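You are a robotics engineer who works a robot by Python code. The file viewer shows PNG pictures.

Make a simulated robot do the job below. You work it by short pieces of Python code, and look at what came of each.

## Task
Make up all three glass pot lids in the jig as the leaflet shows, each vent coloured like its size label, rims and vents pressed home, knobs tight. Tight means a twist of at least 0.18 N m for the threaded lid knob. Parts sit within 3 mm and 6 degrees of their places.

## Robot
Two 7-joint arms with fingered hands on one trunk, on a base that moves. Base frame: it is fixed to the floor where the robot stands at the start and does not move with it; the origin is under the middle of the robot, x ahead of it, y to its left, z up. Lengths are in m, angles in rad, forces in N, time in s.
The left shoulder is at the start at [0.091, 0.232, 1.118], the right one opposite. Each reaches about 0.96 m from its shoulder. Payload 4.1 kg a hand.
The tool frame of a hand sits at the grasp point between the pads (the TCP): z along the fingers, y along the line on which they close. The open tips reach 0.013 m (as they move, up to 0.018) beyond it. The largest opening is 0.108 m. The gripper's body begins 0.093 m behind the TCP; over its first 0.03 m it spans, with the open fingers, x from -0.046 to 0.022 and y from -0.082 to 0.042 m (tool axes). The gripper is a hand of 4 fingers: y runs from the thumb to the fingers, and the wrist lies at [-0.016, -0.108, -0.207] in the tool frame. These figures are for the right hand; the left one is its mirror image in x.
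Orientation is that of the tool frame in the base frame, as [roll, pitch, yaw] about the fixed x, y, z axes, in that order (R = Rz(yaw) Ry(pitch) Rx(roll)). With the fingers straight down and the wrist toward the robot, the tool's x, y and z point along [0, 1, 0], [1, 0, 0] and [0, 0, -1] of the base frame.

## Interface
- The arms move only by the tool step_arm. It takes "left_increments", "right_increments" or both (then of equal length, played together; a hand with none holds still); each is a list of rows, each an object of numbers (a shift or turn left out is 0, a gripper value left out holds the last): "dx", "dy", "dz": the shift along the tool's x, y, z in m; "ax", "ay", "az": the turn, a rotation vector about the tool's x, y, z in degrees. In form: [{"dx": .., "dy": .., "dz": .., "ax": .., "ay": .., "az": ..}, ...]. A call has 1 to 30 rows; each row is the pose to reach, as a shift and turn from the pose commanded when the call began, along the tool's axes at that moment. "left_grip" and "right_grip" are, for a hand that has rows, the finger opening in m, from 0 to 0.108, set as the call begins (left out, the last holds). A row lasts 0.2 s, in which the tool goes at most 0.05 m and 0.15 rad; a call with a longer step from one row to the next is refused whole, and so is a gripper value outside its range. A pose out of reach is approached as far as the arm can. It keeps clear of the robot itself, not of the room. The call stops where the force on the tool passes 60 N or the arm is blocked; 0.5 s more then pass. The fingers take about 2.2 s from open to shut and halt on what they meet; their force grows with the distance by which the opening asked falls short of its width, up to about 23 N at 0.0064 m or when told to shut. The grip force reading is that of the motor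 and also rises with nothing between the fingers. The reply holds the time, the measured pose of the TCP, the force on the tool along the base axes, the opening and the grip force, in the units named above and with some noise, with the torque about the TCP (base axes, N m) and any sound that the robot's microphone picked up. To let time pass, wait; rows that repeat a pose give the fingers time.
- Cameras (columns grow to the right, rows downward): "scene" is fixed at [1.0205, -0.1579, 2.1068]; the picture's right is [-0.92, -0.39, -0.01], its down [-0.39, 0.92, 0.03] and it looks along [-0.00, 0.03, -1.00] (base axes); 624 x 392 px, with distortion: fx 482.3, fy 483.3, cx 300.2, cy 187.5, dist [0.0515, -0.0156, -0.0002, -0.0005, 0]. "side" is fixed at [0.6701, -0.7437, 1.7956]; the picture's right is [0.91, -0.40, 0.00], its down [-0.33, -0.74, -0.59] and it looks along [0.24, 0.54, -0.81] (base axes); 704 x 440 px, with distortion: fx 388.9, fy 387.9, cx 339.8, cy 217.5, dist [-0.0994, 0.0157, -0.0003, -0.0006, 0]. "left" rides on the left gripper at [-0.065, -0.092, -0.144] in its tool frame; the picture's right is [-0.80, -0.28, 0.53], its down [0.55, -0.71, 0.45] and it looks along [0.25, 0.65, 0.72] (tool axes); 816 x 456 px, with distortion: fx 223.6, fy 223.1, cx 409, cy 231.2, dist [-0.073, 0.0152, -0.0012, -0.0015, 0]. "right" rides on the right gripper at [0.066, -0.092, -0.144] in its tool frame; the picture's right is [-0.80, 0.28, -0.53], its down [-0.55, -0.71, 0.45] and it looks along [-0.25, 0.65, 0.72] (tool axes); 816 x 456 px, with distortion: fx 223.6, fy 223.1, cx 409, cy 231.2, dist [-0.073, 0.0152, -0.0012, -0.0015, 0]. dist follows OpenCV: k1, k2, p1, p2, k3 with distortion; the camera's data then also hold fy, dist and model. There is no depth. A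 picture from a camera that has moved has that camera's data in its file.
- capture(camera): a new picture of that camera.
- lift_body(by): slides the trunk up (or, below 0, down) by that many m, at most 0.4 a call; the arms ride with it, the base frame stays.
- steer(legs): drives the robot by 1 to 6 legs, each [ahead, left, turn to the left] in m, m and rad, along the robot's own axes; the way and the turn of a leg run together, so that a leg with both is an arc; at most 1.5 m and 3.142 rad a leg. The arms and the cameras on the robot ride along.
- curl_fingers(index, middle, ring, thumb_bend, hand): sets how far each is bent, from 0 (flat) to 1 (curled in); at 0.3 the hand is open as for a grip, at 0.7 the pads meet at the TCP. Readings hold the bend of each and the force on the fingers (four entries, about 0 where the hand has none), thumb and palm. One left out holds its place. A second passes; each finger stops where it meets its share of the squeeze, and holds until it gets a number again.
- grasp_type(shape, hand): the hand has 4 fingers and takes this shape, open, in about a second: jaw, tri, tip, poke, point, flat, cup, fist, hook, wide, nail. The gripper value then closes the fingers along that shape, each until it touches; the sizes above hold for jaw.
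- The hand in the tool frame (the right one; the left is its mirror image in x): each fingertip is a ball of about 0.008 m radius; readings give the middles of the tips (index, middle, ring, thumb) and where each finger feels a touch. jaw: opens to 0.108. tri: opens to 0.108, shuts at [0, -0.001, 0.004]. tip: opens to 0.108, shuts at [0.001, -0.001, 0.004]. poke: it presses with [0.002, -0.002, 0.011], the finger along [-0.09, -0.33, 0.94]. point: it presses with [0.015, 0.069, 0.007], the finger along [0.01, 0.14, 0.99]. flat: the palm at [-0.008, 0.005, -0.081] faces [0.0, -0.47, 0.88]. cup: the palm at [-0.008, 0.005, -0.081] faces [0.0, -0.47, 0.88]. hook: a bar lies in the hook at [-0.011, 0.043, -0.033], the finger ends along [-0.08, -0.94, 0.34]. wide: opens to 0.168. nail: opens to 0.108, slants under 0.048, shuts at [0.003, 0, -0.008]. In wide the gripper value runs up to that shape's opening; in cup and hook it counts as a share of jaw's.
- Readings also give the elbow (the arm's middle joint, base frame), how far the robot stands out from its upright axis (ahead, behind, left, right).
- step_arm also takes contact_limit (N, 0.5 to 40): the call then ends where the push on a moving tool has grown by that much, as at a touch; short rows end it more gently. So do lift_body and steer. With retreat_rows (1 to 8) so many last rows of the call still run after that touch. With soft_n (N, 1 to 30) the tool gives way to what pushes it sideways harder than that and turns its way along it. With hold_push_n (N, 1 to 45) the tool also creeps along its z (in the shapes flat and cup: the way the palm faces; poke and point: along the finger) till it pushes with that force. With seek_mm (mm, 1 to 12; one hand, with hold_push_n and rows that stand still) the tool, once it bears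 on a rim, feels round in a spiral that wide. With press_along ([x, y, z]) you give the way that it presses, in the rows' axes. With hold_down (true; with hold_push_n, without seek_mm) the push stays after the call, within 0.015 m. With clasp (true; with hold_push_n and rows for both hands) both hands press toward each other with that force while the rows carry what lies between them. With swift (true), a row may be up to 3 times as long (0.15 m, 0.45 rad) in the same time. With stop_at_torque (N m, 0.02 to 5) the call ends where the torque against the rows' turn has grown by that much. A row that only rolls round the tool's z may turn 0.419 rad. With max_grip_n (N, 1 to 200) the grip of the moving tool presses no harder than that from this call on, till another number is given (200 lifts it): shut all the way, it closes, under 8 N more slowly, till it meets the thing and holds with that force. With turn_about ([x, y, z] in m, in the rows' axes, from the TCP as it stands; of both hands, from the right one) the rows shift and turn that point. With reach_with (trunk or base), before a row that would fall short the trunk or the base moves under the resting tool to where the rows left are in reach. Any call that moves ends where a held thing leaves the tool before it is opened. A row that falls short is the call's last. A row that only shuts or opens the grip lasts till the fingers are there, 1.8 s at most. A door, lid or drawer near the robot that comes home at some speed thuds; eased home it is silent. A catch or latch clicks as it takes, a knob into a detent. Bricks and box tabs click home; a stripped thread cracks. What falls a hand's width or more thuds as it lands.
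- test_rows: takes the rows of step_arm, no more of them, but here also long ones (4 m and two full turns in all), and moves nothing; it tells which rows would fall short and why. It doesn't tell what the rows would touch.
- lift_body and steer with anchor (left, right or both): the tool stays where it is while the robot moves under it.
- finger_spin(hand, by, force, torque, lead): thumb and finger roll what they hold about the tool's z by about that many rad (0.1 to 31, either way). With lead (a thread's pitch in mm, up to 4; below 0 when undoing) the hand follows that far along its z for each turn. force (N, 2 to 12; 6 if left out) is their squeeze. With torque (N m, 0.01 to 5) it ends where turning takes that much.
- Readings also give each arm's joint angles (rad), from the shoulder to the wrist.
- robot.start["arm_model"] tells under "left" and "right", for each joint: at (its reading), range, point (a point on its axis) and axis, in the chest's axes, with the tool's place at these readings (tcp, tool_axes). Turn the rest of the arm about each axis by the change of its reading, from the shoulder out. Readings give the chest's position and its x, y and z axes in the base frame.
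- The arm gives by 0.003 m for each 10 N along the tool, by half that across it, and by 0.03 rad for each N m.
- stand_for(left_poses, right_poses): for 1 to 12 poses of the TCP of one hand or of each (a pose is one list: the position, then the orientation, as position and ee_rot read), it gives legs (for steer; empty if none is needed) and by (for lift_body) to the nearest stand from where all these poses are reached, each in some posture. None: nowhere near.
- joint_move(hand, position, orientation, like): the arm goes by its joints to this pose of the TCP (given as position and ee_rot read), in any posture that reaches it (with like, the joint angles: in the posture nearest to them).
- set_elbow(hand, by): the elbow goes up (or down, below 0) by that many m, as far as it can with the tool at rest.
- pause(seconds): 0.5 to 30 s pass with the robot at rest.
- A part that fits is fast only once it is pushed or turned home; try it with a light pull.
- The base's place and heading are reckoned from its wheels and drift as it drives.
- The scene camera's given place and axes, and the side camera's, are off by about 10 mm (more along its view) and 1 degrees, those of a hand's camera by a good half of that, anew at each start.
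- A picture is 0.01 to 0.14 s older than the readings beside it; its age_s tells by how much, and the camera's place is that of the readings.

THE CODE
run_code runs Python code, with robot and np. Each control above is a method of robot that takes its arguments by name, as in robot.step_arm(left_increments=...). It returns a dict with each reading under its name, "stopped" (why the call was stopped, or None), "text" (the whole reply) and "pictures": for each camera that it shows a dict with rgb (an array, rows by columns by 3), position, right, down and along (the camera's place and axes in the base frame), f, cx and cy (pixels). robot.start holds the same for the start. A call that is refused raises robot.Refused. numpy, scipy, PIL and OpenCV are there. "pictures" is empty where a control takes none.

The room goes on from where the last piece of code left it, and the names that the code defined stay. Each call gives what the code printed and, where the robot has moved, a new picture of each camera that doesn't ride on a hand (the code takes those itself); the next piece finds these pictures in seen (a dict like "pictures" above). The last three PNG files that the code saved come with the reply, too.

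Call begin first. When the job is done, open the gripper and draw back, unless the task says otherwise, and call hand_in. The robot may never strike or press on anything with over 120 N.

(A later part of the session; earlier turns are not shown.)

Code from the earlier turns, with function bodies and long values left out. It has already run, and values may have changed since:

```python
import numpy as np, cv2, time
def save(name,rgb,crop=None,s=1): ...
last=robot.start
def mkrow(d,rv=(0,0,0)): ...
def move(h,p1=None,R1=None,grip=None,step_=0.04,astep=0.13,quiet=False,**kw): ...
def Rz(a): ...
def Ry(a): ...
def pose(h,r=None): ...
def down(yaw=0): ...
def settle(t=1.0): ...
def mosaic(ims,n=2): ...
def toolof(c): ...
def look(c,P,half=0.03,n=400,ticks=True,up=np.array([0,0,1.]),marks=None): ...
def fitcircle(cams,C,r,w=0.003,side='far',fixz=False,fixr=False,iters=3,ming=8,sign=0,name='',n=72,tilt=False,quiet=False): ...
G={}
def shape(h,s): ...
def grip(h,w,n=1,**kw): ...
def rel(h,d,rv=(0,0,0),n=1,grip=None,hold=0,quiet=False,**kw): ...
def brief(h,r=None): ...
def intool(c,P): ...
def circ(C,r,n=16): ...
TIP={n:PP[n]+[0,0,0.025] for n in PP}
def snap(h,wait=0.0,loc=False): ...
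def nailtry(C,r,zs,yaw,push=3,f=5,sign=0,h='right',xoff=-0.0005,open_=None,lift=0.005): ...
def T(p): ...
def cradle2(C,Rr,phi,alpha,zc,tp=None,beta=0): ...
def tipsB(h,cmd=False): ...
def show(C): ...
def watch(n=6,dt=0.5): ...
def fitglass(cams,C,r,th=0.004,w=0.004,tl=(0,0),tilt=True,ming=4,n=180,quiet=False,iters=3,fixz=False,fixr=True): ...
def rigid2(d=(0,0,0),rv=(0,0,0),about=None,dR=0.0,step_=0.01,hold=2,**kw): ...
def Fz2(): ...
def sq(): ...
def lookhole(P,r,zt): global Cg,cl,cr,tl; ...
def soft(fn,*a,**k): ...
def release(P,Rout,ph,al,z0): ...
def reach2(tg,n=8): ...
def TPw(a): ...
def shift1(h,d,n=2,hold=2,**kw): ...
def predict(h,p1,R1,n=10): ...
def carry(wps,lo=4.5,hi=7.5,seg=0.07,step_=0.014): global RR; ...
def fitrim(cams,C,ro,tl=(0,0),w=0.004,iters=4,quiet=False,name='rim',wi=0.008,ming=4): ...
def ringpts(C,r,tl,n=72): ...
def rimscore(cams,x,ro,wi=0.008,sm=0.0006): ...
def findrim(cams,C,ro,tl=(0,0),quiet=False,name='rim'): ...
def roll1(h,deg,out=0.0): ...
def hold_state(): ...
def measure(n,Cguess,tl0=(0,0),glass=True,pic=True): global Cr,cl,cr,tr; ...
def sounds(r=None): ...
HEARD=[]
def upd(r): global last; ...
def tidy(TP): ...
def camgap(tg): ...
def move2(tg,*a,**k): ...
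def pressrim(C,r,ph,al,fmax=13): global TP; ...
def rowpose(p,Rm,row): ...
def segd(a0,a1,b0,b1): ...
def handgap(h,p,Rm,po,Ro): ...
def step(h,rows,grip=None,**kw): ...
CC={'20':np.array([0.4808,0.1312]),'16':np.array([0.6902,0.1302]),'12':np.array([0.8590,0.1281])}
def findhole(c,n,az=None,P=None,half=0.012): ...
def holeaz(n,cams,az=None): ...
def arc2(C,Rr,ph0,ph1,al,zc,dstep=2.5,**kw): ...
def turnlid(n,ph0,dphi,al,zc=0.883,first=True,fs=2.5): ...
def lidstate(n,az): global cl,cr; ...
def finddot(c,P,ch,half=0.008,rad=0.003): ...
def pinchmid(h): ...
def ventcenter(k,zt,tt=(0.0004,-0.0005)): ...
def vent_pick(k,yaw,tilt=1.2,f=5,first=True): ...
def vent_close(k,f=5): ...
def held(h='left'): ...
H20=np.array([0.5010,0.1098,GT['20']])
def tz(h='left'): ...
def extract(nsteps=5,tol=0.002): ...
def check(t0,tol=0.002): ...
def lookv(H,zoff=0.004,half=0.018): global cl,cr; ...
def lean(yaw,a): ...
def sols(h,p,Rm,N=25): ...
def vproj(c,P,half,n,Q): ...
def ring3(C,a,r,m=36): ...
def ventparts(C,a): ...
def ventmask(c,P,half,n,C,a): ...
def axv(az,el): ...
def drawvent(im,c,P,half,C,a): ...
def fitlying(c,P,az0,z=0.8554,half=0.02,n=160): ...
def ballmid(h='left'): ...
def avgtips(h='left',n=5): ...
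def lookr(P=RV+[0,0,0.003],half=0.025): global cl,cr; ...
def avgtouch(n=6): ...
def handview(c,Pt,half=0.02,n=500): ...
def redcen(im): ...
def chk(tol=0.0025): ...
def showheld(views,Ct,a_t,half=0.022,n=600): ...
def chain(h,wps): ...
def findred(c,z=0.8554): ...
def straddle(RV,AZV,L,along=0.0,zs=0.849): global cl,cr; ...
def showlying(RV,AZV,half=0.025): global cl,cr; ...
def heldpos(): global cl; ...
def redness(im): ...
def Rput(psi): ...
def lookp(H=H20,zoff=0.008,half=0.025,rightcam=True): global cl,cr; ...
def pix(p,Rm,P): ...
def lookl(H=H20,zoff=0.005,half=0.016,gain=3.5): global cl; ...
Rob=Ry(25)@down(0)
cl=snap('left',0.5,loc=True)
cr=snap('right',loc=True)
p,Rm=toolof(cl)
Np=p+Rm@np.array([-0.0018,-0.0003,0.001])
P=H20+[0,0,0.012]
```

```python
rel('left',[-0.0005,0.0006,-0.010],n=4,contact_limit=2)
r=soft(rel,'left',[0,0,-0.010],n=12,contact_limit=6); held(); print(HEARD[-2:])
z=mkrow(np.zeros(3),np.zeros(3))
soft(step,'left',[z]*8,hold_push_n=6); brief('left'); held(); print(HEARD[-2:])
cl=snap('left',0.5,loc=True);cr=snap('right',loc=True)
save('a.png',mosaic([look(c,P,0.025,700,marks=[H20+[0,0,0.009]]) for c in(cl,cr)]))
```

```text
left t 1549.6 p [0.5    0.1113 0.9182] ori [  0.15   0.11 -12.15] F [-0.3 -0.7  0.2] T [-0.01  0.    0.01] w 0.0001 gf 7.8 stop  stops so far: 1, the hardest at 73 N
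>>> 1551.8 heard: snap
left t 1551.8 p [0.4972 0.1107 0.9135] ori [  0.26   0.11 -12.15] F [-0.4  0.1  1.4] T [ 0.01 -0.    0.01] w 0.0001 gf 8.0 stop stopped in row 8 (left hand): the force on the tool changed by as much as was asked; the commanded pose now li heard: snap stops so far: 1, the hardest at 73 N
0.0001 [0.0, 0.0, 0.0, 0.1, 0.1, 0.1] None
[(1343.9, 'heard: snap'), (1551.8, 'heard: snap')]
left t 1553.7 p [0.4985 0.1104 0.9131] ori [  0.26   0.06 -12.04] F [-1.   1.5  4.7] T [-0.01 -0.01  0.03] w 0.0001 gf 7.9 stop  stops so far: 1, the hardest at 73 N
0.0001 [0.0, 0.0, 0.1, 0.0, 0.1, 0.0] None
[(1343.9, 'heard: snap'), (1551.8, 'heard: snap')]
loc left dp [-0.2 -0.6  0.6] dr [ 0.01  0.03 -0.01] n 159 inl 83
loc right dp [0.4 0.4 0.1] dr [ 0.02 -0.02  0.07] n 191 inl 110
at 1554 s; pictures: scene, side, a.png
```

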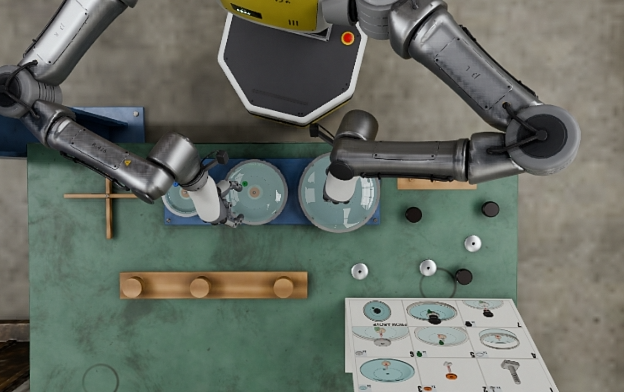

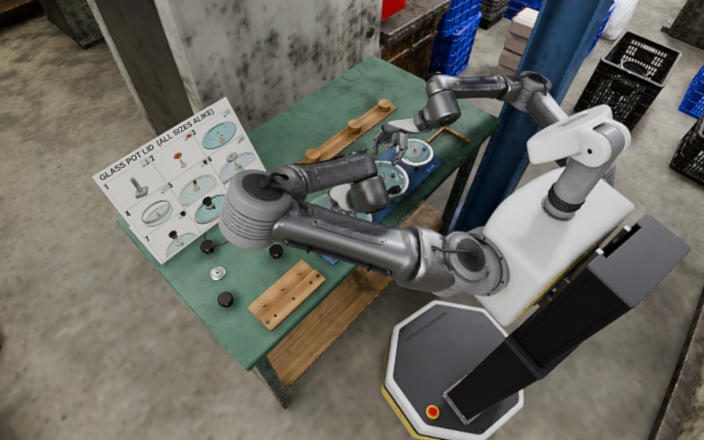

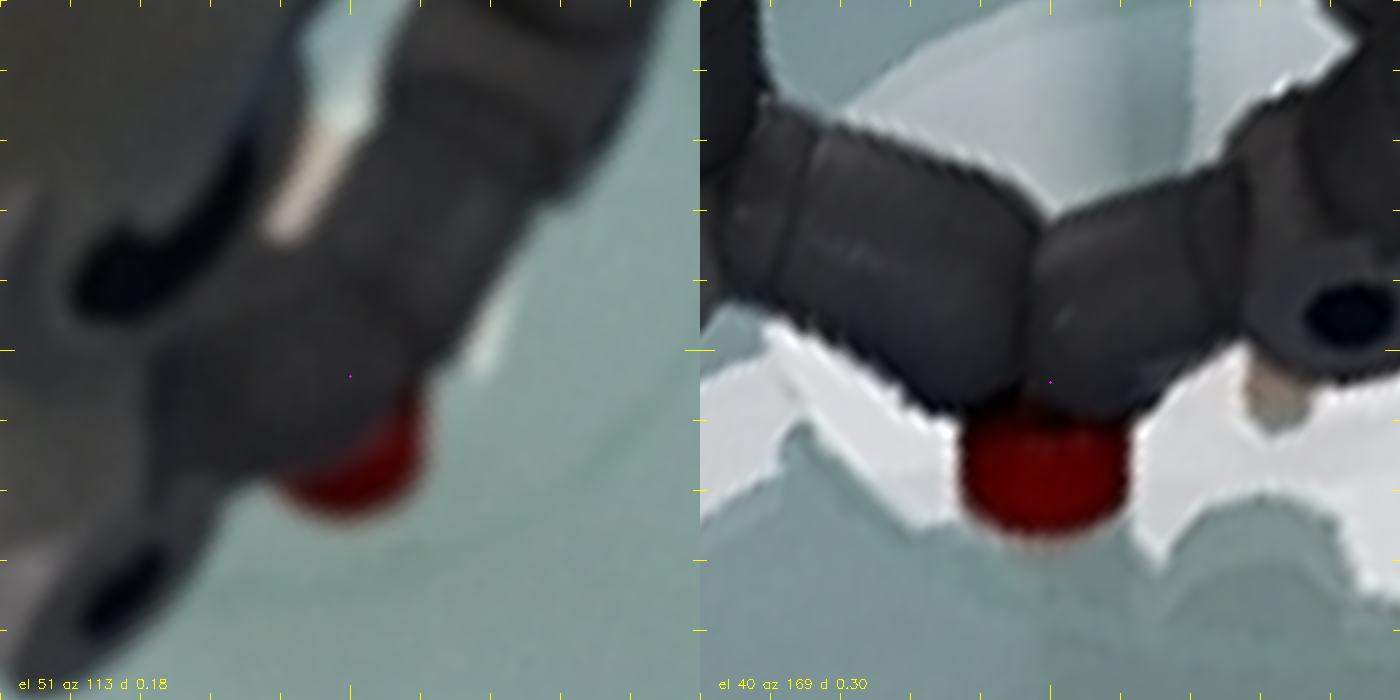

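```python
soft(rel,'left',[0,0.005,0.03],n=4)
print({k:v for k,v in G.items() if k[0] in 'ck'})
```

```text
left t 1555.5 p [0.4997 0.1143 0.9399] ori [  0.26   0.11 -12.15] F [ 0.1  0.2 -0.7] T [-0.   -0.01 -0.02] w 0.0001 gf 8.2 stop  stops so far: 1, the hardest at 73 N
{'c0': (array([0.1403, 0.2689, 0.8543]), np.float64(0.020638136611554746)), 'c1': (array([0.2534, 0.33  , 0.8544]), np.float64(0.020784096695714373)), 'c2': (array([0.4273, 0.3377, 0.8543]), np.float64(0.020831686956899853)), 'k0': (array([0.1038, 0.1809, 0.8769]), np.float64(0.019721379531864973)), 'k1': (array([0.2929, 0.1922, 0.8761]), np.float64(0.019758941713483164)), 'k2': (array([0.1696, 0.3479, 0.8775]), np.float64(0.019799996580283682))}
at 1555 s; pictures: scene, side
```

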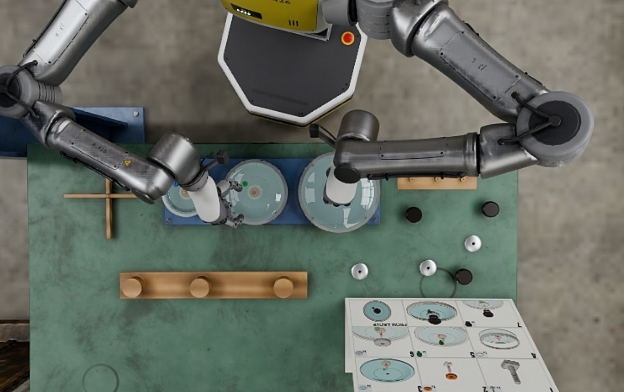

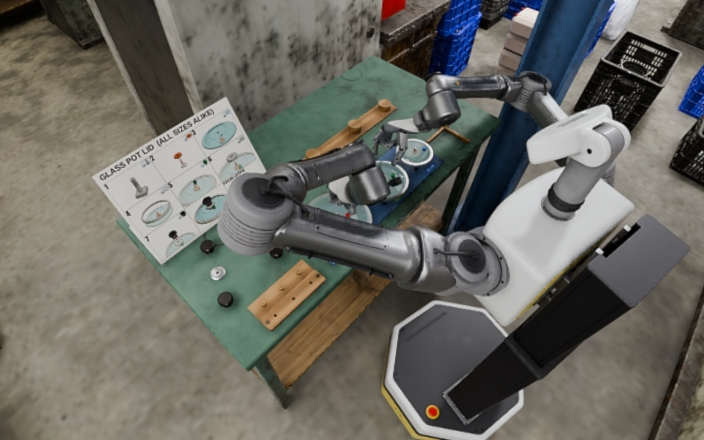

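```python
upd(robot.set_elbow(hand='left',by=-0.05)); print(last['left_joint angles'])
C2=G['c2'][0].copy()
move('left',np.array([0.47,0.22,0.94]),down(-5),grip=0.046,quiet=True)
move('left',np.array([C2[0]-0.001,C2[1],0.88]),down(0))
Rob=Ry(30)@down(0)
if chain('right',[([0.64,0.36,0.935],Rob)]): move('right',np.array([0.66,0.36,0.95]),Rob,quiet=True); move('right',np.array([0.64,0.36,0.935]),Rob)
cl=snap('left',0.5,loc=True);cr=snap('right',loc=True)
print(last['left_fingertips'],last['left_gripper_width'])
save('a.png',mosaic([look(c,C2+[0,0,0.012],0.045,700) for c in(cl,cr)]))
```

```text
[1.733, 1.438, -1.641, 2.454, -2.077, 1.206, -1.566]
left t 1559.5 p [0.4293 0.336  0.8842] ori [-0.32 -0.23  0.16] F [-0.2 -0.2  0.6] T [ 0.    0.   -0.01] w 0.0474 gf 0.0 stop  stops so far: 1, the hardest at 73 N
[0.64  0.36  0.935] [ 1.34  0.38 -0.98  1.06 -1.9   0.89 -2.34] margin 0.62 elbow [0.98 0.   1.08] wrist [0.76 0.25 1.11]
right t 1563.0 p [0.6422 0.3586 0.9358] ori [-0.09 29.97 -0.47] F [0.4 0.2 0.4] T [ 0.02  0.02 -0.02] w 0.0521 gf 0.0 stop  stops so far: 1, the hardest at 73 N
localize: few edges 7
localize: few edges 17
[[0.0004, 0.0305, -0.0077], [0.0103, -0.0046, -0.051], [0.0269, -0.0087, -0.0602], [0.002, -0.0312, -0.0092]] 0.0474
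at 1564 s; pictures: scene, side, a.png
```

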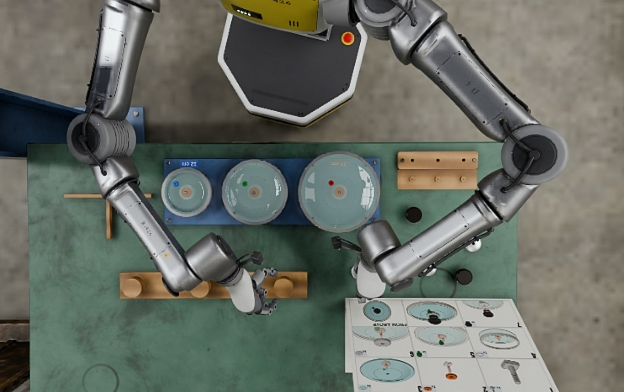

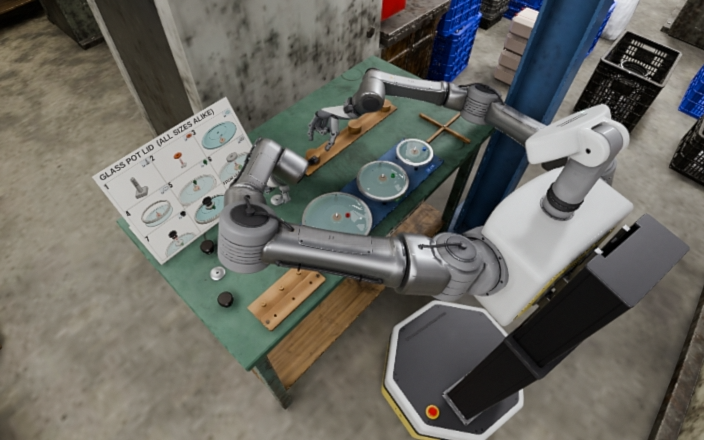

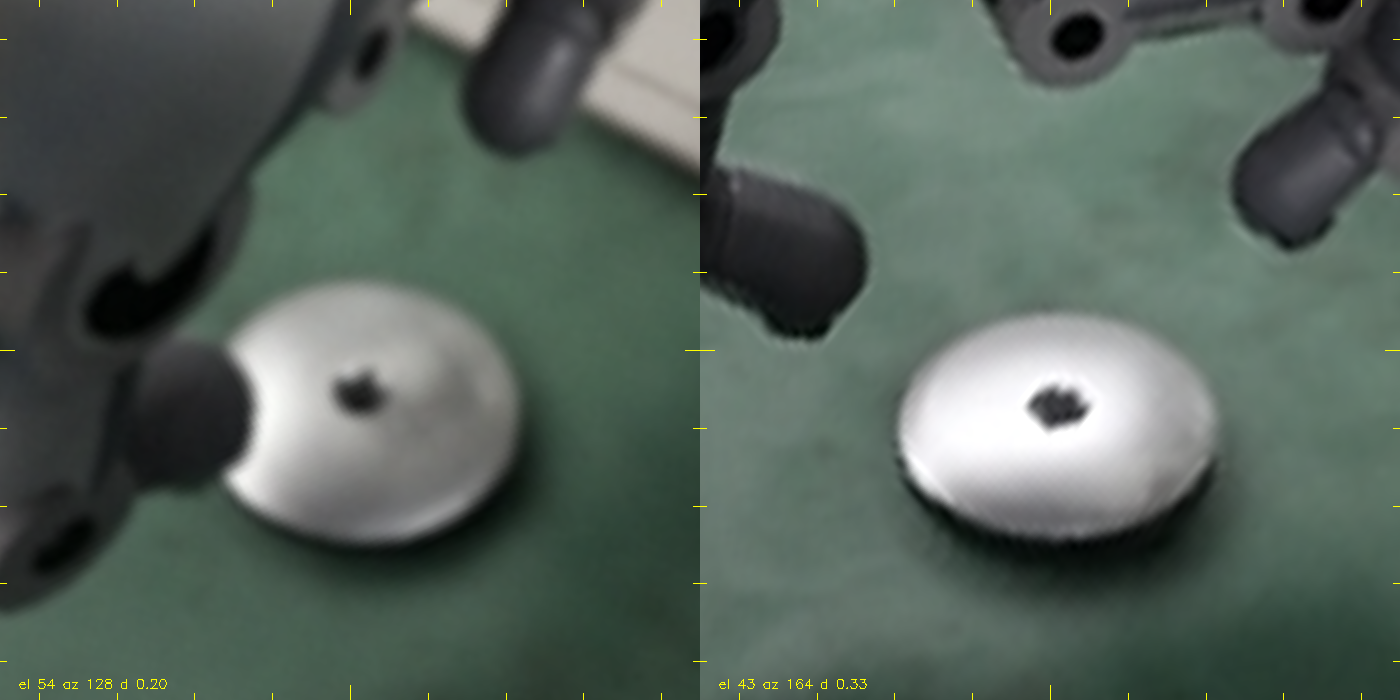

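```python
q=fitcircle([cl,cr],np.array([C2[0],C2[1],0.853]),0.0208,0.003,sign=-1,name='c2')
C2=np.array([q[0][0],q[0][1],0.853])
nailtry(C2,0.0206,0.849,0,push=4,f=6,sign=-1,h='left',xoff=-0.0007,open_=0.047,lift=0.006)
cl=snap('left',0.5);cr=snap('right')
save('a.png',mosaic([look(c,C2+[0,0,0.006],0.04,700) for c in(cl,cr)]))
```

```text
c2 [0.4293 0.3382 0.8551] r 0.0207 views 2 n 75 med 0.16 mm tilt 
centre [0.4279 0.3394 0.853 ] offset [  0.5933   2.247  -29.2775]
centre [0.4273 0.3405 0.853 ] offset [ 0.6552  0.3821 -5.9311]
left t 1569.0 p [0.4284 0.3393 0.851 ] ori [ 0.15 -0.23  0.22] F [0.5 0.4 5. ] T [ 0.07 -0.01  0.03] w 0.048 gf 0.0 stop  stops so far: 1, the hardest at 73 N
in tool [-0.0003  0.0003 -0.0022]
left t 1570.8 p [0.4285 0.3395 0.8508] ori [ 0.32 -0.29  0.28] F [0.9 0.3 3. ] T [ 0.01 -0.06  0.  ] w 0.0357 gf 5.8 stop  stops so far: 1, the hardest at 73 N
[4.1, 0.1, 0.0, 0.1, 4.0, 0.0] [[-0.0004, 0.019, -0.0051], None, None, [0.0003, -0.0224, -0.0046]] [[-0.0014, 0.024, -0.0089], [0.0103, -0.0028, -0.0587], [0.0268, -0.0061, -0.0669], [0.0007, -0.0269, -0.0101]]
left t 1571.6 p [0.4274 0.3402 0.855 ] ori [ 0.03 -0.29  0.28] F [-0.5  0.6 -0.7] T [-0.02  0.04 -0.04] w 0.0318 gf 3.3 stop  stops so far: 1, the hardest at 73 N
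[4.3, 0.1, 0.0, 0.0, 4.1, 0.0] [[0.0008, 0.0202, 0.0009], None, None, [-0.0021, -0.0218, 0.0005]]
0.0322 [2.4, 0.1, 0.1, 0.0, 2.3, 0.0] [[0.0, 0.0185, -0.0002], None, None, [-0.0039, -0.0221, -0.0001]] None
0.0323 [2.7, 0.0, 0.0, 0.0, 2.4, 0.1] [[0.0002, 0.0187, 0.0004], None, None, [-0.0042, -0.0222, 0.0001]] None
0.0323 [2.6, 0.1, 0.0, 0.1, 2.5, 0.0] [[0.0007, 0.0194, 0.0003], None, None, [-0.0037, -0.0216, -0.0002]] None
at 1575 s; pictures: scene, side, a.png
```

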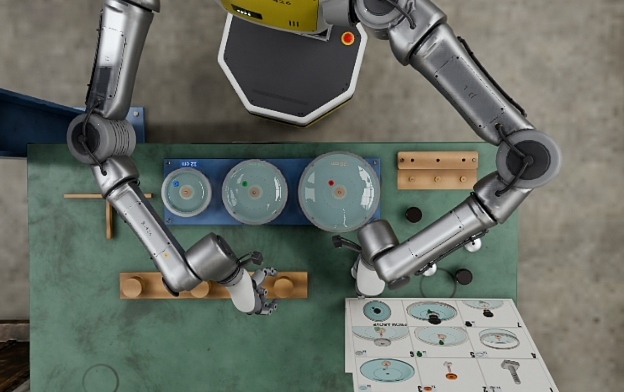

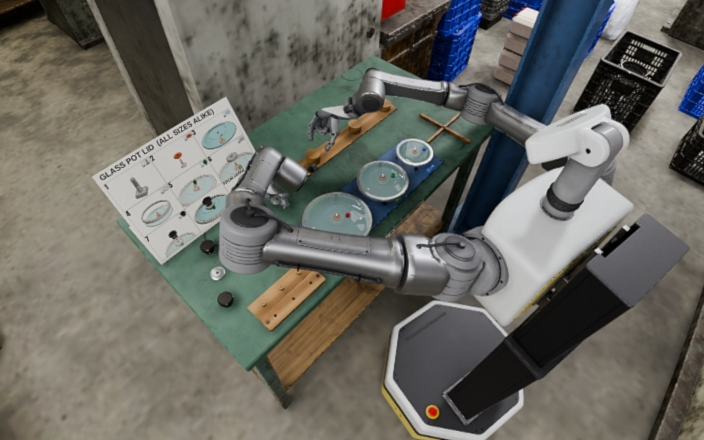

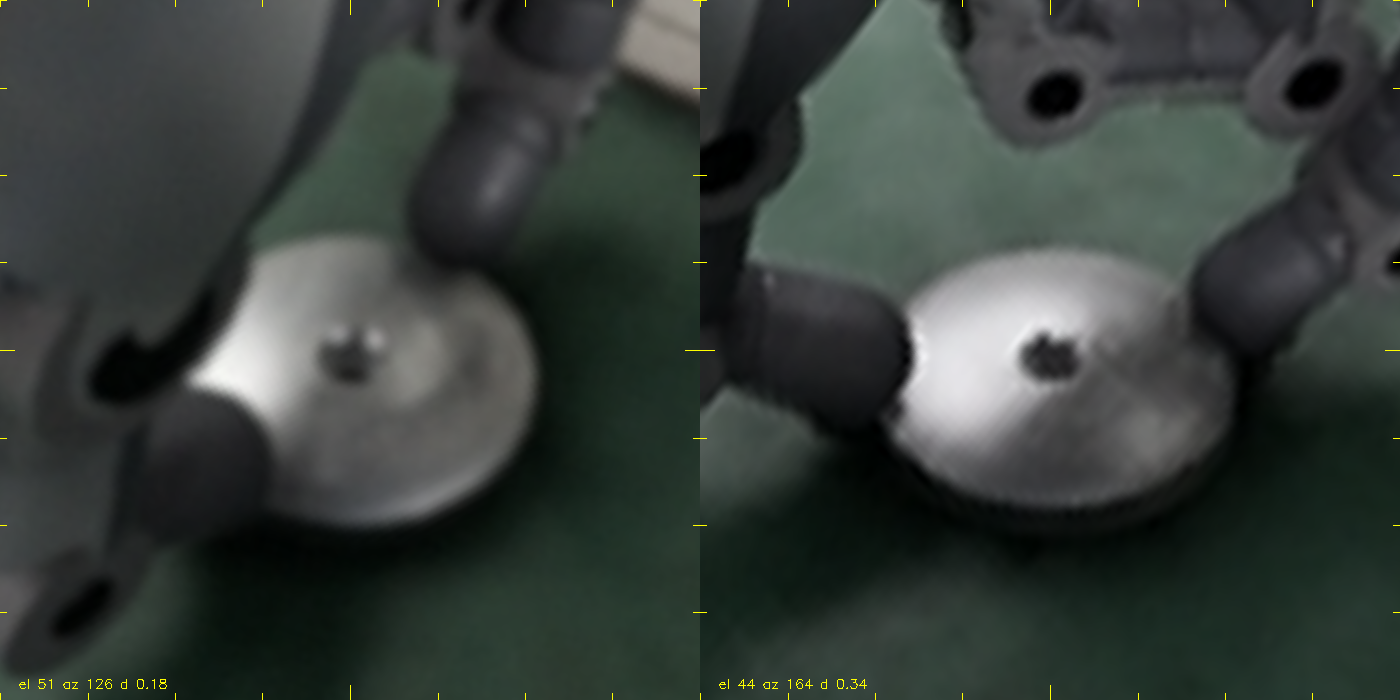

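```python
rel('left',[0,0,0.006],n=4)
for i in range(4): settle(1.5); held()
print(last['left_mean force'])
cl=snap('left',0.5);cr=snap('right')
p,Rm=toolof(cl); H=p+Rm@np.array([-0.0003,-0.001,-0.003])
C,r_,tl=fitcircle([cl,cr],H,0.0207,0.003,sign=-1,fixr=True,tilt=True,name='held'); print(intool(cl,C))
save('a.png',mosaic([look(c,H,0.035,700,marks=circ(H,0.0207)) for c in(cl,cr)]))
```

```text
left t 1576.0 p [0.4272 0.3403 0.8622] ori [ 0.15 -0.29  0.28] F [-0.2  0.5  0.4] T [0.02 0.   0.01] w 0.0323 gf 2.9 stop  stops so far: 1, the hardest at 73 N
0.0323 [2.8, 0.0, 0.0, 0.0, 2.6, 0.0] [[0.0008, 0.0182, -0.0003], None, None, [-0.0035, -0.0213, 0.0003]]
0.0323 [2.6, 0.1, 0.1, 0.0, 2.6, 0.1] [[0.0003, 0.0188, -0.0003], None, None, [-0.0045, -0.0217, 0.0003]]
0.0323 [2.7, 0.1, 0.1, 0.0, 2.5, 0.0] [[-0.0001, 0.0193, -0.0001], None, None, [-0.0039, -0.022, -0.0005]]
0.0323 [2.7, 0.0, 0.0, 0.0, 2.5, 0.1] [[0.0005, 0.0191, -0.0005], None, None, [-0.0039, -0.0221, 0.0]]
[-0.08, -0.26, -0.47]
held [0.4293 0.3409 0.8603] r 0.0207 views 2 n 55 med 0.19 mm tilt [-1.08  3.84]
[-0.0022  0.0003  0.0013]
at 1583 s; pictures: scene, side, a.png
```

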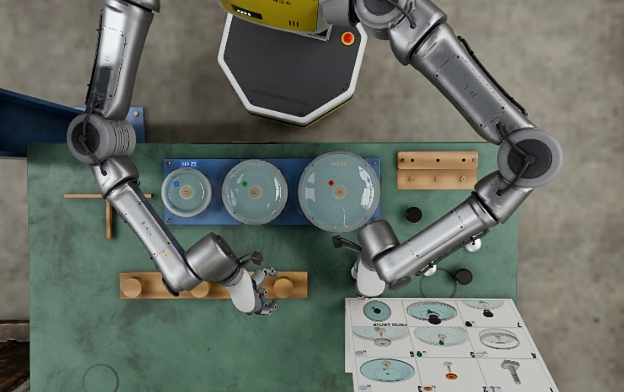

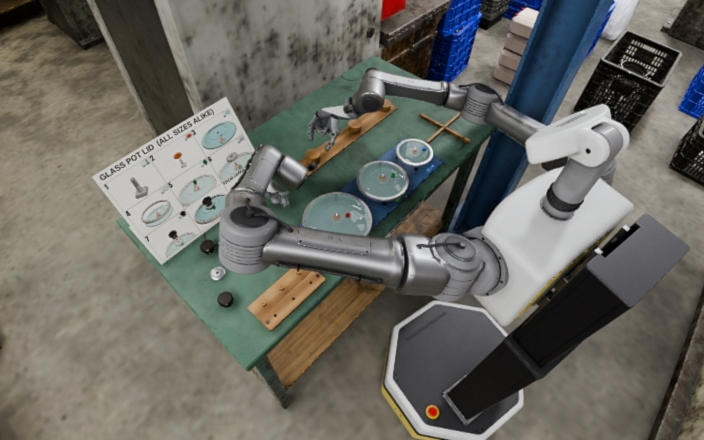

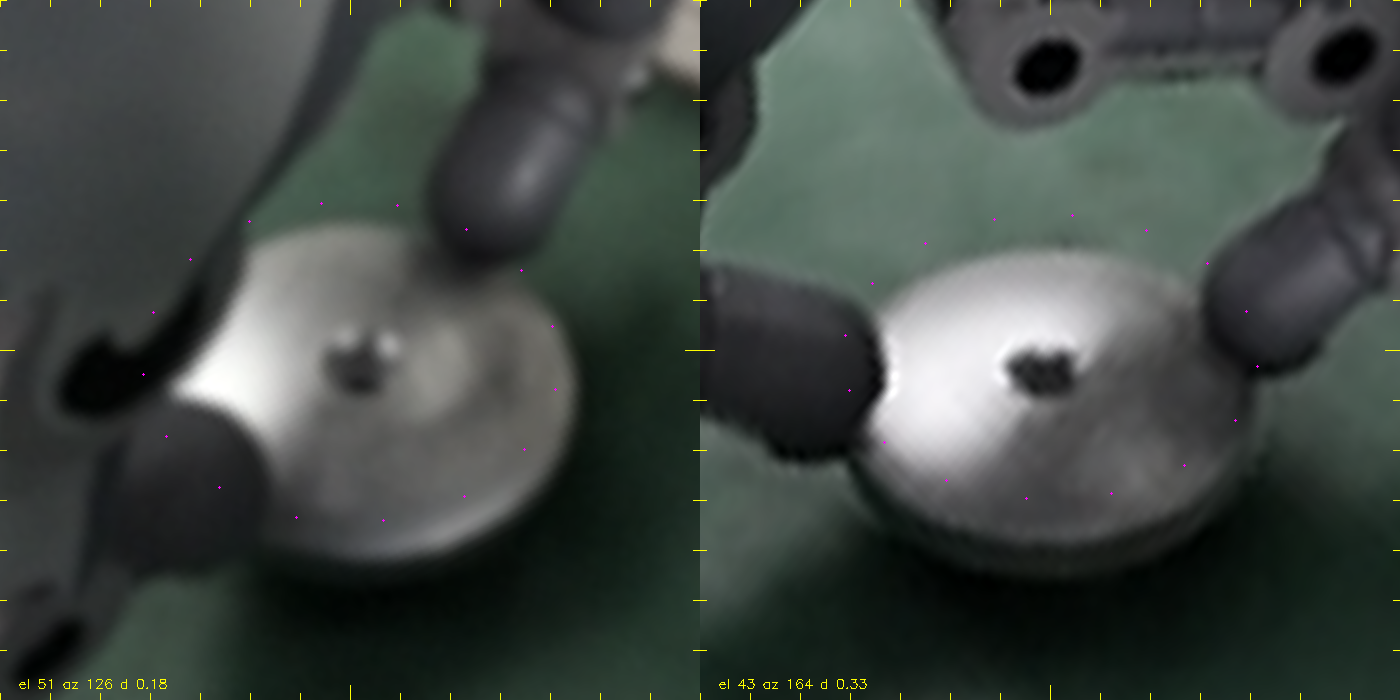

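```python
T1=avgtouch(3); print(T1)
def observer(n):
    p,Rm={'12':([1.085,0.11,0.945],Rz(-15)@Ry(25)@down(0)),'16':([0.91,0.15,0.95],Ry(25)@down(0)),'20':([0.71,0.15,0.955],Ry(25)@down(0))}[n]
    p0=pose('right')[0]; move('right',p0+[0,0,max(0,0.975-p0[2])],quiet=True); move('right',np.array([p[0],p[1],0.975]),Rm,quiet=True); move('right',np.array(p),Rm)
observer('12')
YAW={'12':-24,'16':-15,'20':-12}
def carry(n,z=0.937):
    p=pose('left')[0]
    move('left',np.array([p[0]+0.01,min(p[1],0.30),0.90]),None,step_=0.015,quiet=True); chk()
    if p[0]<0.35: move('left',np.array([0.34,0.28,0.915]),down(0),step_=0.02,astep=0.08,quiet=True); chk()
    move('left',np.array([max(p[0],0.40),0.275,z]),down(-8),step_=0.02,astep=0.08,quiet=True); chk()
    move('left',np.array([CC[n][0]-0.03,0.26,z]),down(YAW[n]),step_=0.02,astep=0.08,quiet=True); chk()
    move('left',np.array([CC[n][0]-0.001,CC[n][1],z]),down(YAW[n]),step_=0.015); chk(); held()
carry('12')
cl=snap('left',0.5,loc=True);cr=snap('right',loc=True)
p,Rm=toolof(cl); H=p+Rm@np.array([-0.002,0.0,0.001]); print(H,TIP['12'])
save('a.png',mosaic([look(c,H+[0,0,-0.012],0.04,700,marks=np.r_[circ(H,0.0207),[TIP['12']]]) for c in(cl,cr)]))
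```

```text
[[ 0.0005  0.0189 -0.    ]
 [-0.0037 -0.022   0.    ]]
right t 1589.5 p [1.0831 0.1125 0.9464] ori [  0.03  25.04 -15.19] F [-1.  -0.2  0.6] T [ 0.02 -0.03 -0.02] w 0.0521 gf 0.1 stop  stops so far: 1, the hardest at 73 N
left t 1600.1 p [0.8585 0.129  0.9384] ori [ -0.09   0.29 -24.14] F [-0.4 -0.6  0.4] T [0.   0.01 0.01] w 0.0322 gf 2.5 stop  stops so far: 1, the hardest at 73 N
0.0322 [2.2, 0.0, 0.0, 0.0, 2.2, 0.0] [[0.0001, 0.0195, -0.0001], None, None, [-0.0016, -0.0209, -0.0007]]
loc left dp [-0.2  0.2  0. ] dr [ 0.02  0.03 -0.04] n 107 inl 63
loc right dp [0.  0.7 0.7] dr [ 0.01 -0.   -0.03] n 109 inl 56
[0.8597 0.1286 0.9374] [0.8597 0.1278 0.9104]
at 1601 s; pictures: scene, side, a.png
```

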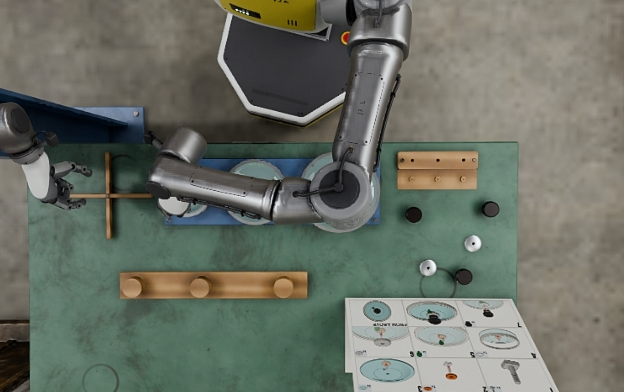

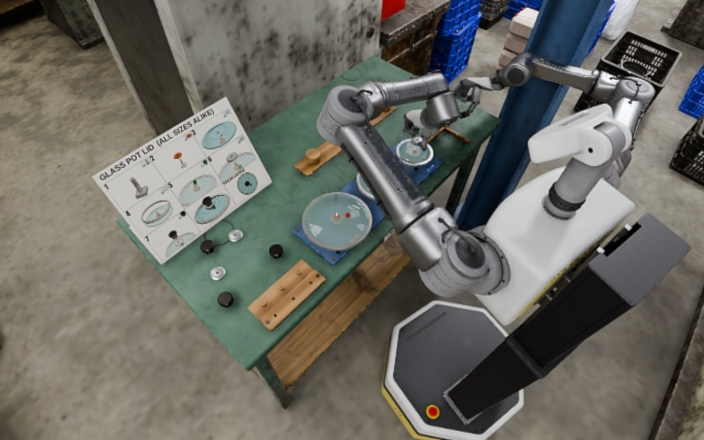

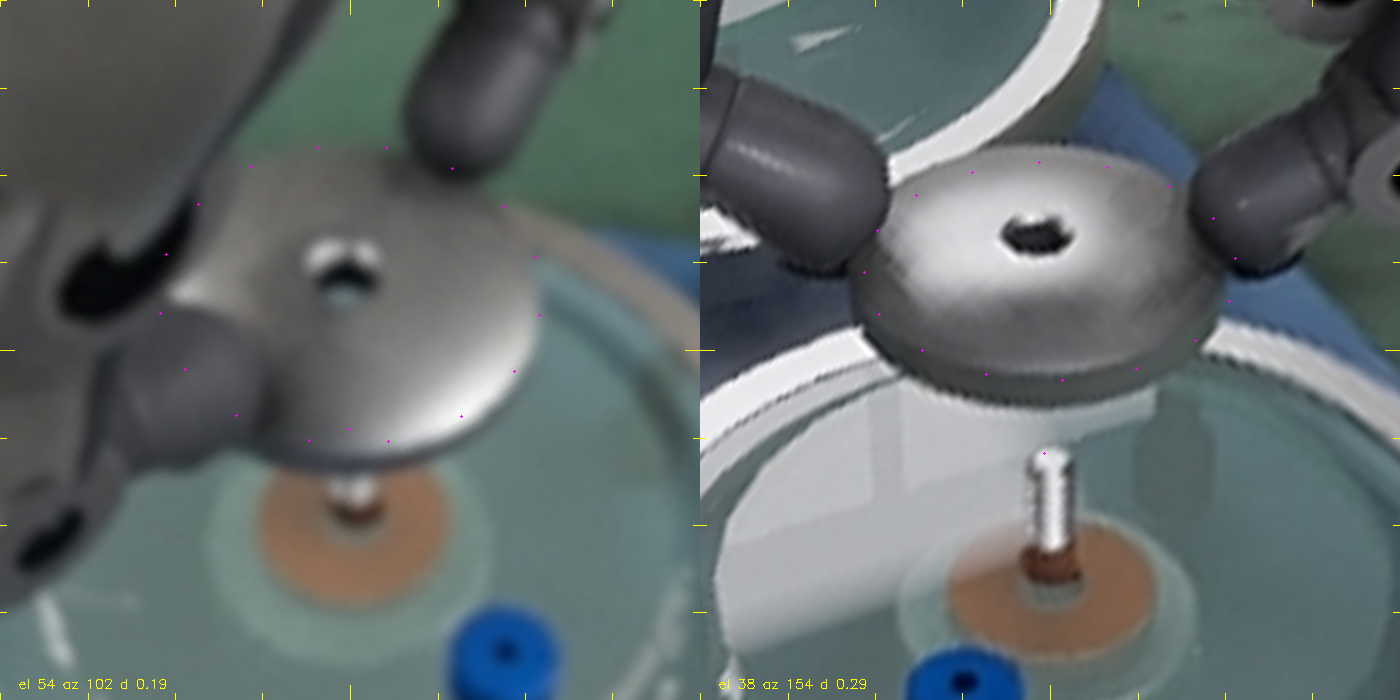

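```python
SC={'12':np.array([0.8599,0.1286,0.9104])}
def lookc(n,half=0.03,zc=None):
    global cl,cr
    cl=snap('left',0.5,loc=True);cr=snap('right',loc=True)
    p,Rm=toolof(cl); H=p+Rm@np.array([-0.0015,-0.0005,-0.003]); held()
    P=np.array([SC[n][0],SC[n][1],zc or H[2]-0.008]); print('tool',p.round(4))
    ims=[];A=[];b=[]
    for c in (cl,cr):
        n_=700; im=look(c,P,half,n_,marks=[SC[n],SC[n]-[0,0,0.016]]); g=cv2.GaussianBlur(look(c,P,half,n_,ticks=False).astype(float).mean(2),(0,0),3)
        x0,y0=vproj(c,P,half,n_,H)[0]; s=n_/2/half*1e-3
        yy,xx=np.mgrid[:n_,:n_]; m=(xx-x0)**2+(yy-y0)**2<(6*s)**2
        thr=(g[m].min()+np.median(g[m]))/2; w=np.clip(thr-g,0,None)*m
        xh,yh=(w*xx).sum()/w.sum(),(w*yy).sum()/w.sum(); cv2.drawMarker(im,(int(xh),int(yh)),(0,255,0),cv2.MARKER_CROSS,12,1); ims.append(im)
        d=P-c['position']; ex=np.cross(d,[0,0,1.]); ex/=np.linalg.norm(ex); A.append(ex[:2]); b.append((n_/2-xh)/s)
    e=np.linalg.solve(np.array(A),np.array(b)); print('lateral',np.round(b,1),'shift mm',e.round(1))
    save('a.png',mosaic(ims)); return np.r_[e*1e-3,0]
rel('left',[0.0006,0.0016,-0.0185],n=8,contact_limit=1.5); chk(0.004)
e=lookc('12')
```

```text
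left t 1602.5 p [0.8598 0.1319 0.92  ] ori [ -0.21   0.29 -24.14] F [0.1 0.1 0.2] T [-0.03  0.01 -0.02] w 0.0322 gf 2.8 stop  stops so far: 1, the hardest at 73 N
loc left dp [-0.5 -0.3 -0.7] dr [ 0.01  0.01 -0.02] n 102 inl 55
loc right dp [0.1 0.7 0.7] dr [ 0.02  0.01 -0.03] n 96 inl 60
0.0322 [2.2, 0.0, 0.1, 0.0, 2.1, 0.1] [[-0.0002, 0.0199, -0.0003], None, None, [-0.0025, -0.0211, -0.0002]]
tool [0.8596 0.1317 0.9192]
lateral [-1.8 -1.1] shift mm [-1.7 -0.4]
at 1603 s; pictures: scene, side, a.png
```

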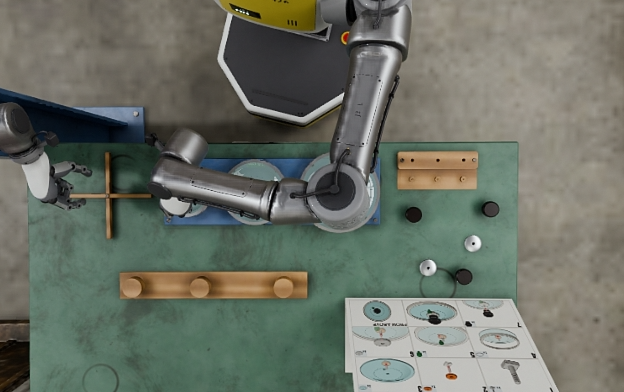

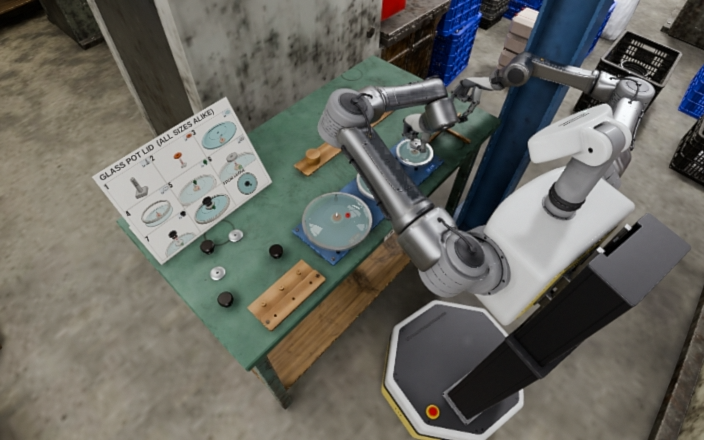

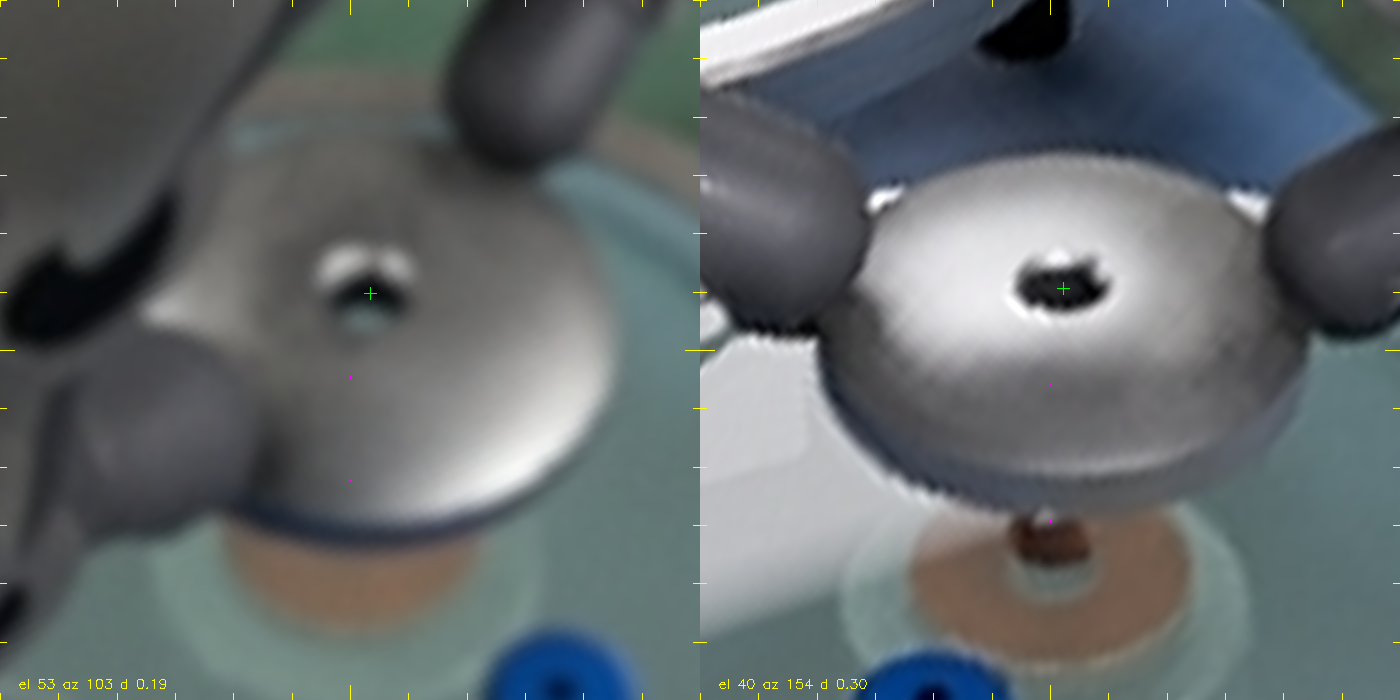

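```python
rel('left',[-0.0013,-0.0005,0],n=2,hold=1)
for it in range(3):
    e=lookc('12')+[0.0002,0,0]
    if np.linalg.norm(e)<0.0009: break
    rel('left',e*0.8,n=2,hold=1,quiet=True)
soft(rel,'left',e*0.5+[0,0,-0.024],n=24,contact_limit=1.2)
e=lookc('12',zc=0.900)
```

```text
left t 1603.7 p [0.8582 0.129  0.9203] ori [ -0.09   0.29 -24.14] F [-0.1 -0.8 -0.7] T [ 0.01 -0.01  0.01] w 0.0322 gf 3.0 stop  stops so far: 1, the hardest at 73 N
loc left dp [-0.5  1.  -0.3] dr [ 0.02 -0.01  0.02] n 109 inl 61
loc right dp [0.2 0.6 0.7] dr [ 0.05  0.02 -0.01] n 104 inl 58
0.0322 [2.2, 0.0, 0.1, 0.0, 2.1, 0.0] [[0.0004, 0.0188, -0.0001], None, None, [-0.0025, -0.0214, -0.0007]]
tool [0.8571 0.1308 0.9195]
lateral [1.1 0.8] shift mm [1.  0.3]
loc left dp [ 0.1 -0.1 -0.3] dr [ 0.02 -0.01  0.03] n 109 inl 62
loc right dp [-0.   0.9  0.5] dr [0.02 0.   0.01] n 108 inl 54
0.0322 [2.1, 0.1, 0.0, 0.0, 2.1, 0.0] [[0.0003, 0.0188, 0.0003], None, None, [-0.0023, -0.0213, 0.0003]]
tool [0.8575 0.1315 0.919 ]
lateral [ 0.4 -0.1] shift mm [ 0.5 -0.4]
left t 1610.6 p [0.8582 0.13   0.8988] ori [ -0.21   0.29 -24.14] F [-0.5  0.  -0.3] T [-0.03 -0.02  0.03] w 0.0328 gf 2.5 stop stopped in row 22 (left hand): the force on the tool changed by as much as was asked; the commanded pose now l stops so far: 1, the hardest at 73 N
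loc left dp [ 0.1 -0.  -0.6] dr [ 0.01  0.01 -0.02] n 104 inl 55
loc right dp [-0.   0.8  0.6] dr [ 0.04  0.02 -0.03] n 94 inl 42
0.0328 [2.6, 0.1, 0.1, 0.0, 2.6, 0.1] [[-0.0005, 0.0188, -0.0005], None, None, [-0.0001, -0.0211, -0.0007]]
tool [0.8582 0.1302 0.8979]
lateral [4.1 0.2] shift mm [ 4.6 -2. ]
at 1611 s; pictures: scene, side, a.png
```

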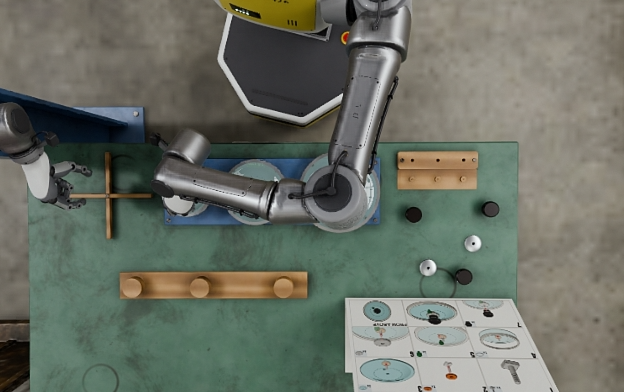

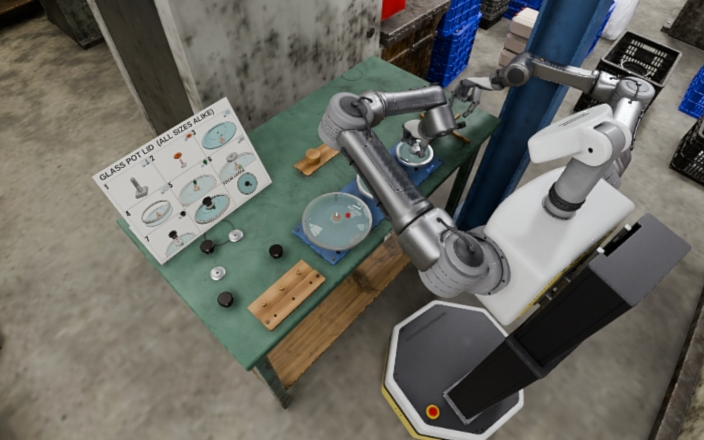

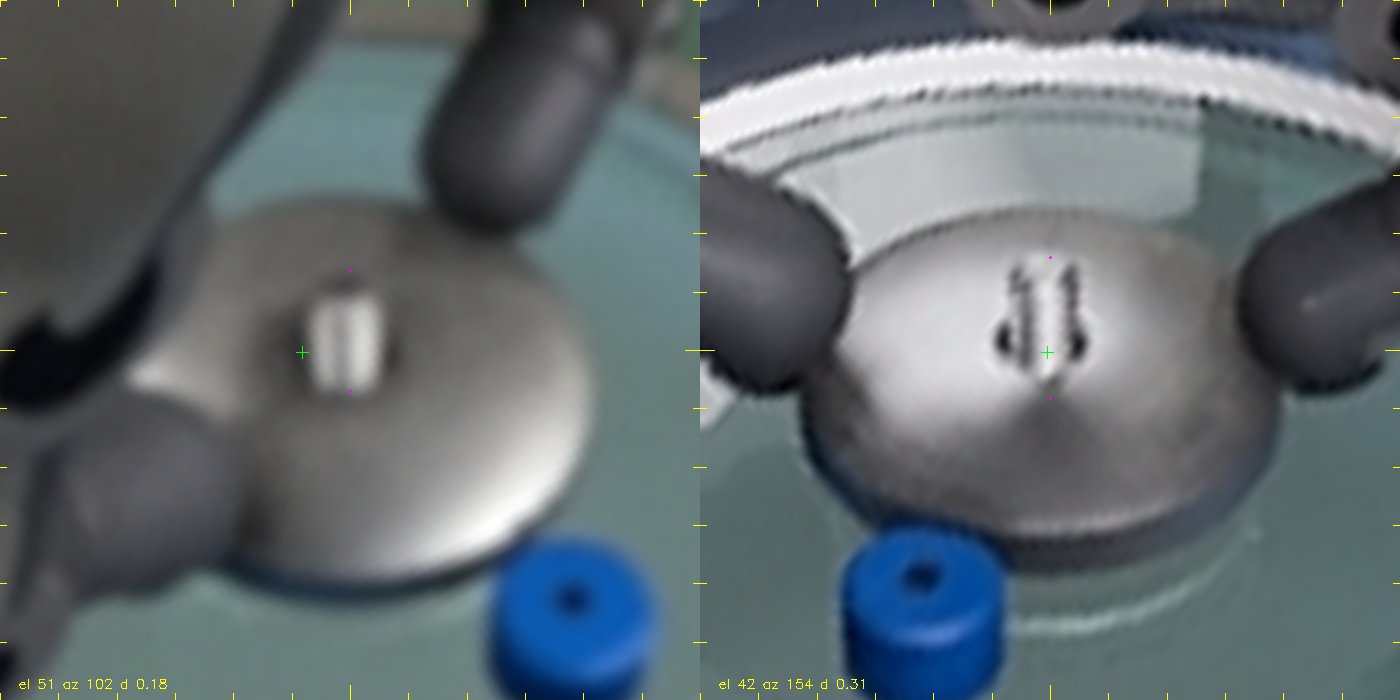

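```python
soft(grip,'left',0.046,4); soft(rel,'left',[0,0,0.038],n=5); held()
cl=snap('left',0.5,loc=True);cr=snap('right',loc=True); im12=[look(c,SC['12']-[0,0,0.01],0.035,600) for c in(cl,cr)]
move('left',np.array([0.80,0.24,0.945]),down(-20),quiet=True)
move('left',np.array([0.45,0.29,0.94]),down(0),quiet=True)
def pickcover(k,yaw):
    global cl,T1
    C=G[k][0].copy(); C[2]=0.8535
    move('left',np.array([C[0],C[1],0.91]),down(yaw),quiet=True); print(last['left_joint angles'])
    nailtry(C,0.0206,0.849,yaw,push=4,f=5,sign=-1,h='left',xoff=-0.0003,open_=0.047,lift=0.006)
    rel('left',[0,0,0.006],n=4)
    for i in range(3): settle(1.5); held()
    cl=snap('left',0.5); p,Rm=toolof(cl); H=p+Rm@np.array([-0.0015,0,0.001])
    T1=avgtouch(3)
    return look(cl,H,0.035,600,marks=circ(H,0.0207))
im=pickcover('c1',15)
save('a.png',mosaic(im12+[im],3))
```

```text
left t 1614.3 p [0.8597 0.1314 0.9373] ori [ -0.21   0.29 -24.14] F [-0.7 -0.2  0.5] T [0.01 0.01 0.03] w 0.0466 gf 0.1 stop  stops so far: 1, the hardest at 73 N
0.0466 [0.1, 0.1, 0.0, 0.0, 0.1, 0.1] None
loc left dp [-0.   0.  -0.5] dr [ 0.02 -0.01  0.01] n 105 inl 63
loc right dp [-0.2  0.7  0.3] dr [ 0.01  0.01 -0.02] n 113 inl 56
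[1.524, 1.646, -1.74, 1.688, -1.909, 0.874, -2.046]
centre [0.254  0.3315 0.8535] offset [ -1.4899   1.6973 -30.0175]
centre [0.2528 0.3323 0.8535] offset [ 1.1348 -0.1702 -3.8413]
centre [0.2532 0.3324 0.8535] offset [ 0.5017 -0.0848 -3.7214]
left t 1627.2 p [0.2542 0.3318 0.8506] ori [ 0.03  0.11 15.  ] F [ 0.6 -0.8  4.6] T [ 0.09  0.01 -0.02] w 0.0472 gf 0.1 stop  stops so far: 1, the hardest at 73 N
in tool [ 0.0002 -0.0007 -0.0033]
left t 1629.0 p [0.2528 0.3329 0.8502] ori [ 0.15  0.11 15.06] F [0.1 0.6 5.2] T [ 0.03 -0.06  0.01] w 0.0364 gf 5.0 stop  stops so far: 1, the hardest at 73 N
[5.8, 0.0, 0.0, 0.0, 4.4, 0.0] [[-0.0024, 0.0209, -0.0038], None, None, [0.0027, -0.02, -0.0042]] [[-0.0014, 0.0251, -0.0087], [0.0094, -0.0038, -0.0603], [0.0273, -0.0055, -0.0691], [0.0009, -0.0263, -0.0091]]
left t 1629.9 p [0.2535 0.3331 0.8554] ori [-0.09  0.29 14.89] F [-0.6  0.1 -0.3] T [-0.01 -0.03  0.02] w 0.0335 gf 2.6 stop  stops so far: 1, the hardest at 73 N
[1.8, 0.1, 0.0, 0.1, 1.9, 0.1] [[-0.0011, 0.0214, -0.0005], None, None, [0.002, -0.0203, -0.0007]]
0.0325 [2.4, 0.0, 0.1, 0.1, 2.3, 0.1] [[-0.0007, 0.0202, -0.0002], None, None, [0.0017, -0.0196, -0.0004]] None
0.0325 [2.3, 0.1, 0.0, 0.1, 2.3, 0.0] [[-0.0014, 0.0201, -0.0002], None, None, [0.0014, -0.0193, -0.0012]] None
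0.0328 [2.5, 0.0, 0.0, 0.1, 2.6, 0.1] [[-0.0005, 0.0199, 0.0004], None, None, [0.0028, -0.0196, -0.0012]] None
left t 1634.2 p [0.2536 0.333  0.8631] ori [-0.09  0.29 14.89] F [ 0.4 -0.2 -0.3] T [ 0.03  0.01 -0.01] w 0.0329 gf 3.5 stop  stops so far: 1, the hardest at 73 N
0.0333 [2.5, 0.1, 0.0, 0.1, 2.5, 0.1] [[0.0001, 0.0199, -0.0001], None, None, [0.0035, -0.0197, -0.0018]]
0.0333 [2.4, 0.1, 0.0, 0.1, 2.4, 0.0] [[-0.0011, 0.0197, -0.0003], None, None, [0.003, -0.0195, -0.001]]
0.0325 [2.2, 0.0, 0.0, 0.1, 2.1, 0.1] [[-0.0014, 0.0198, -0.0001], None, None, [0.0018, -0.0197, -0.0015]]
at 1641 s; pictures: scene, side, a.png
```

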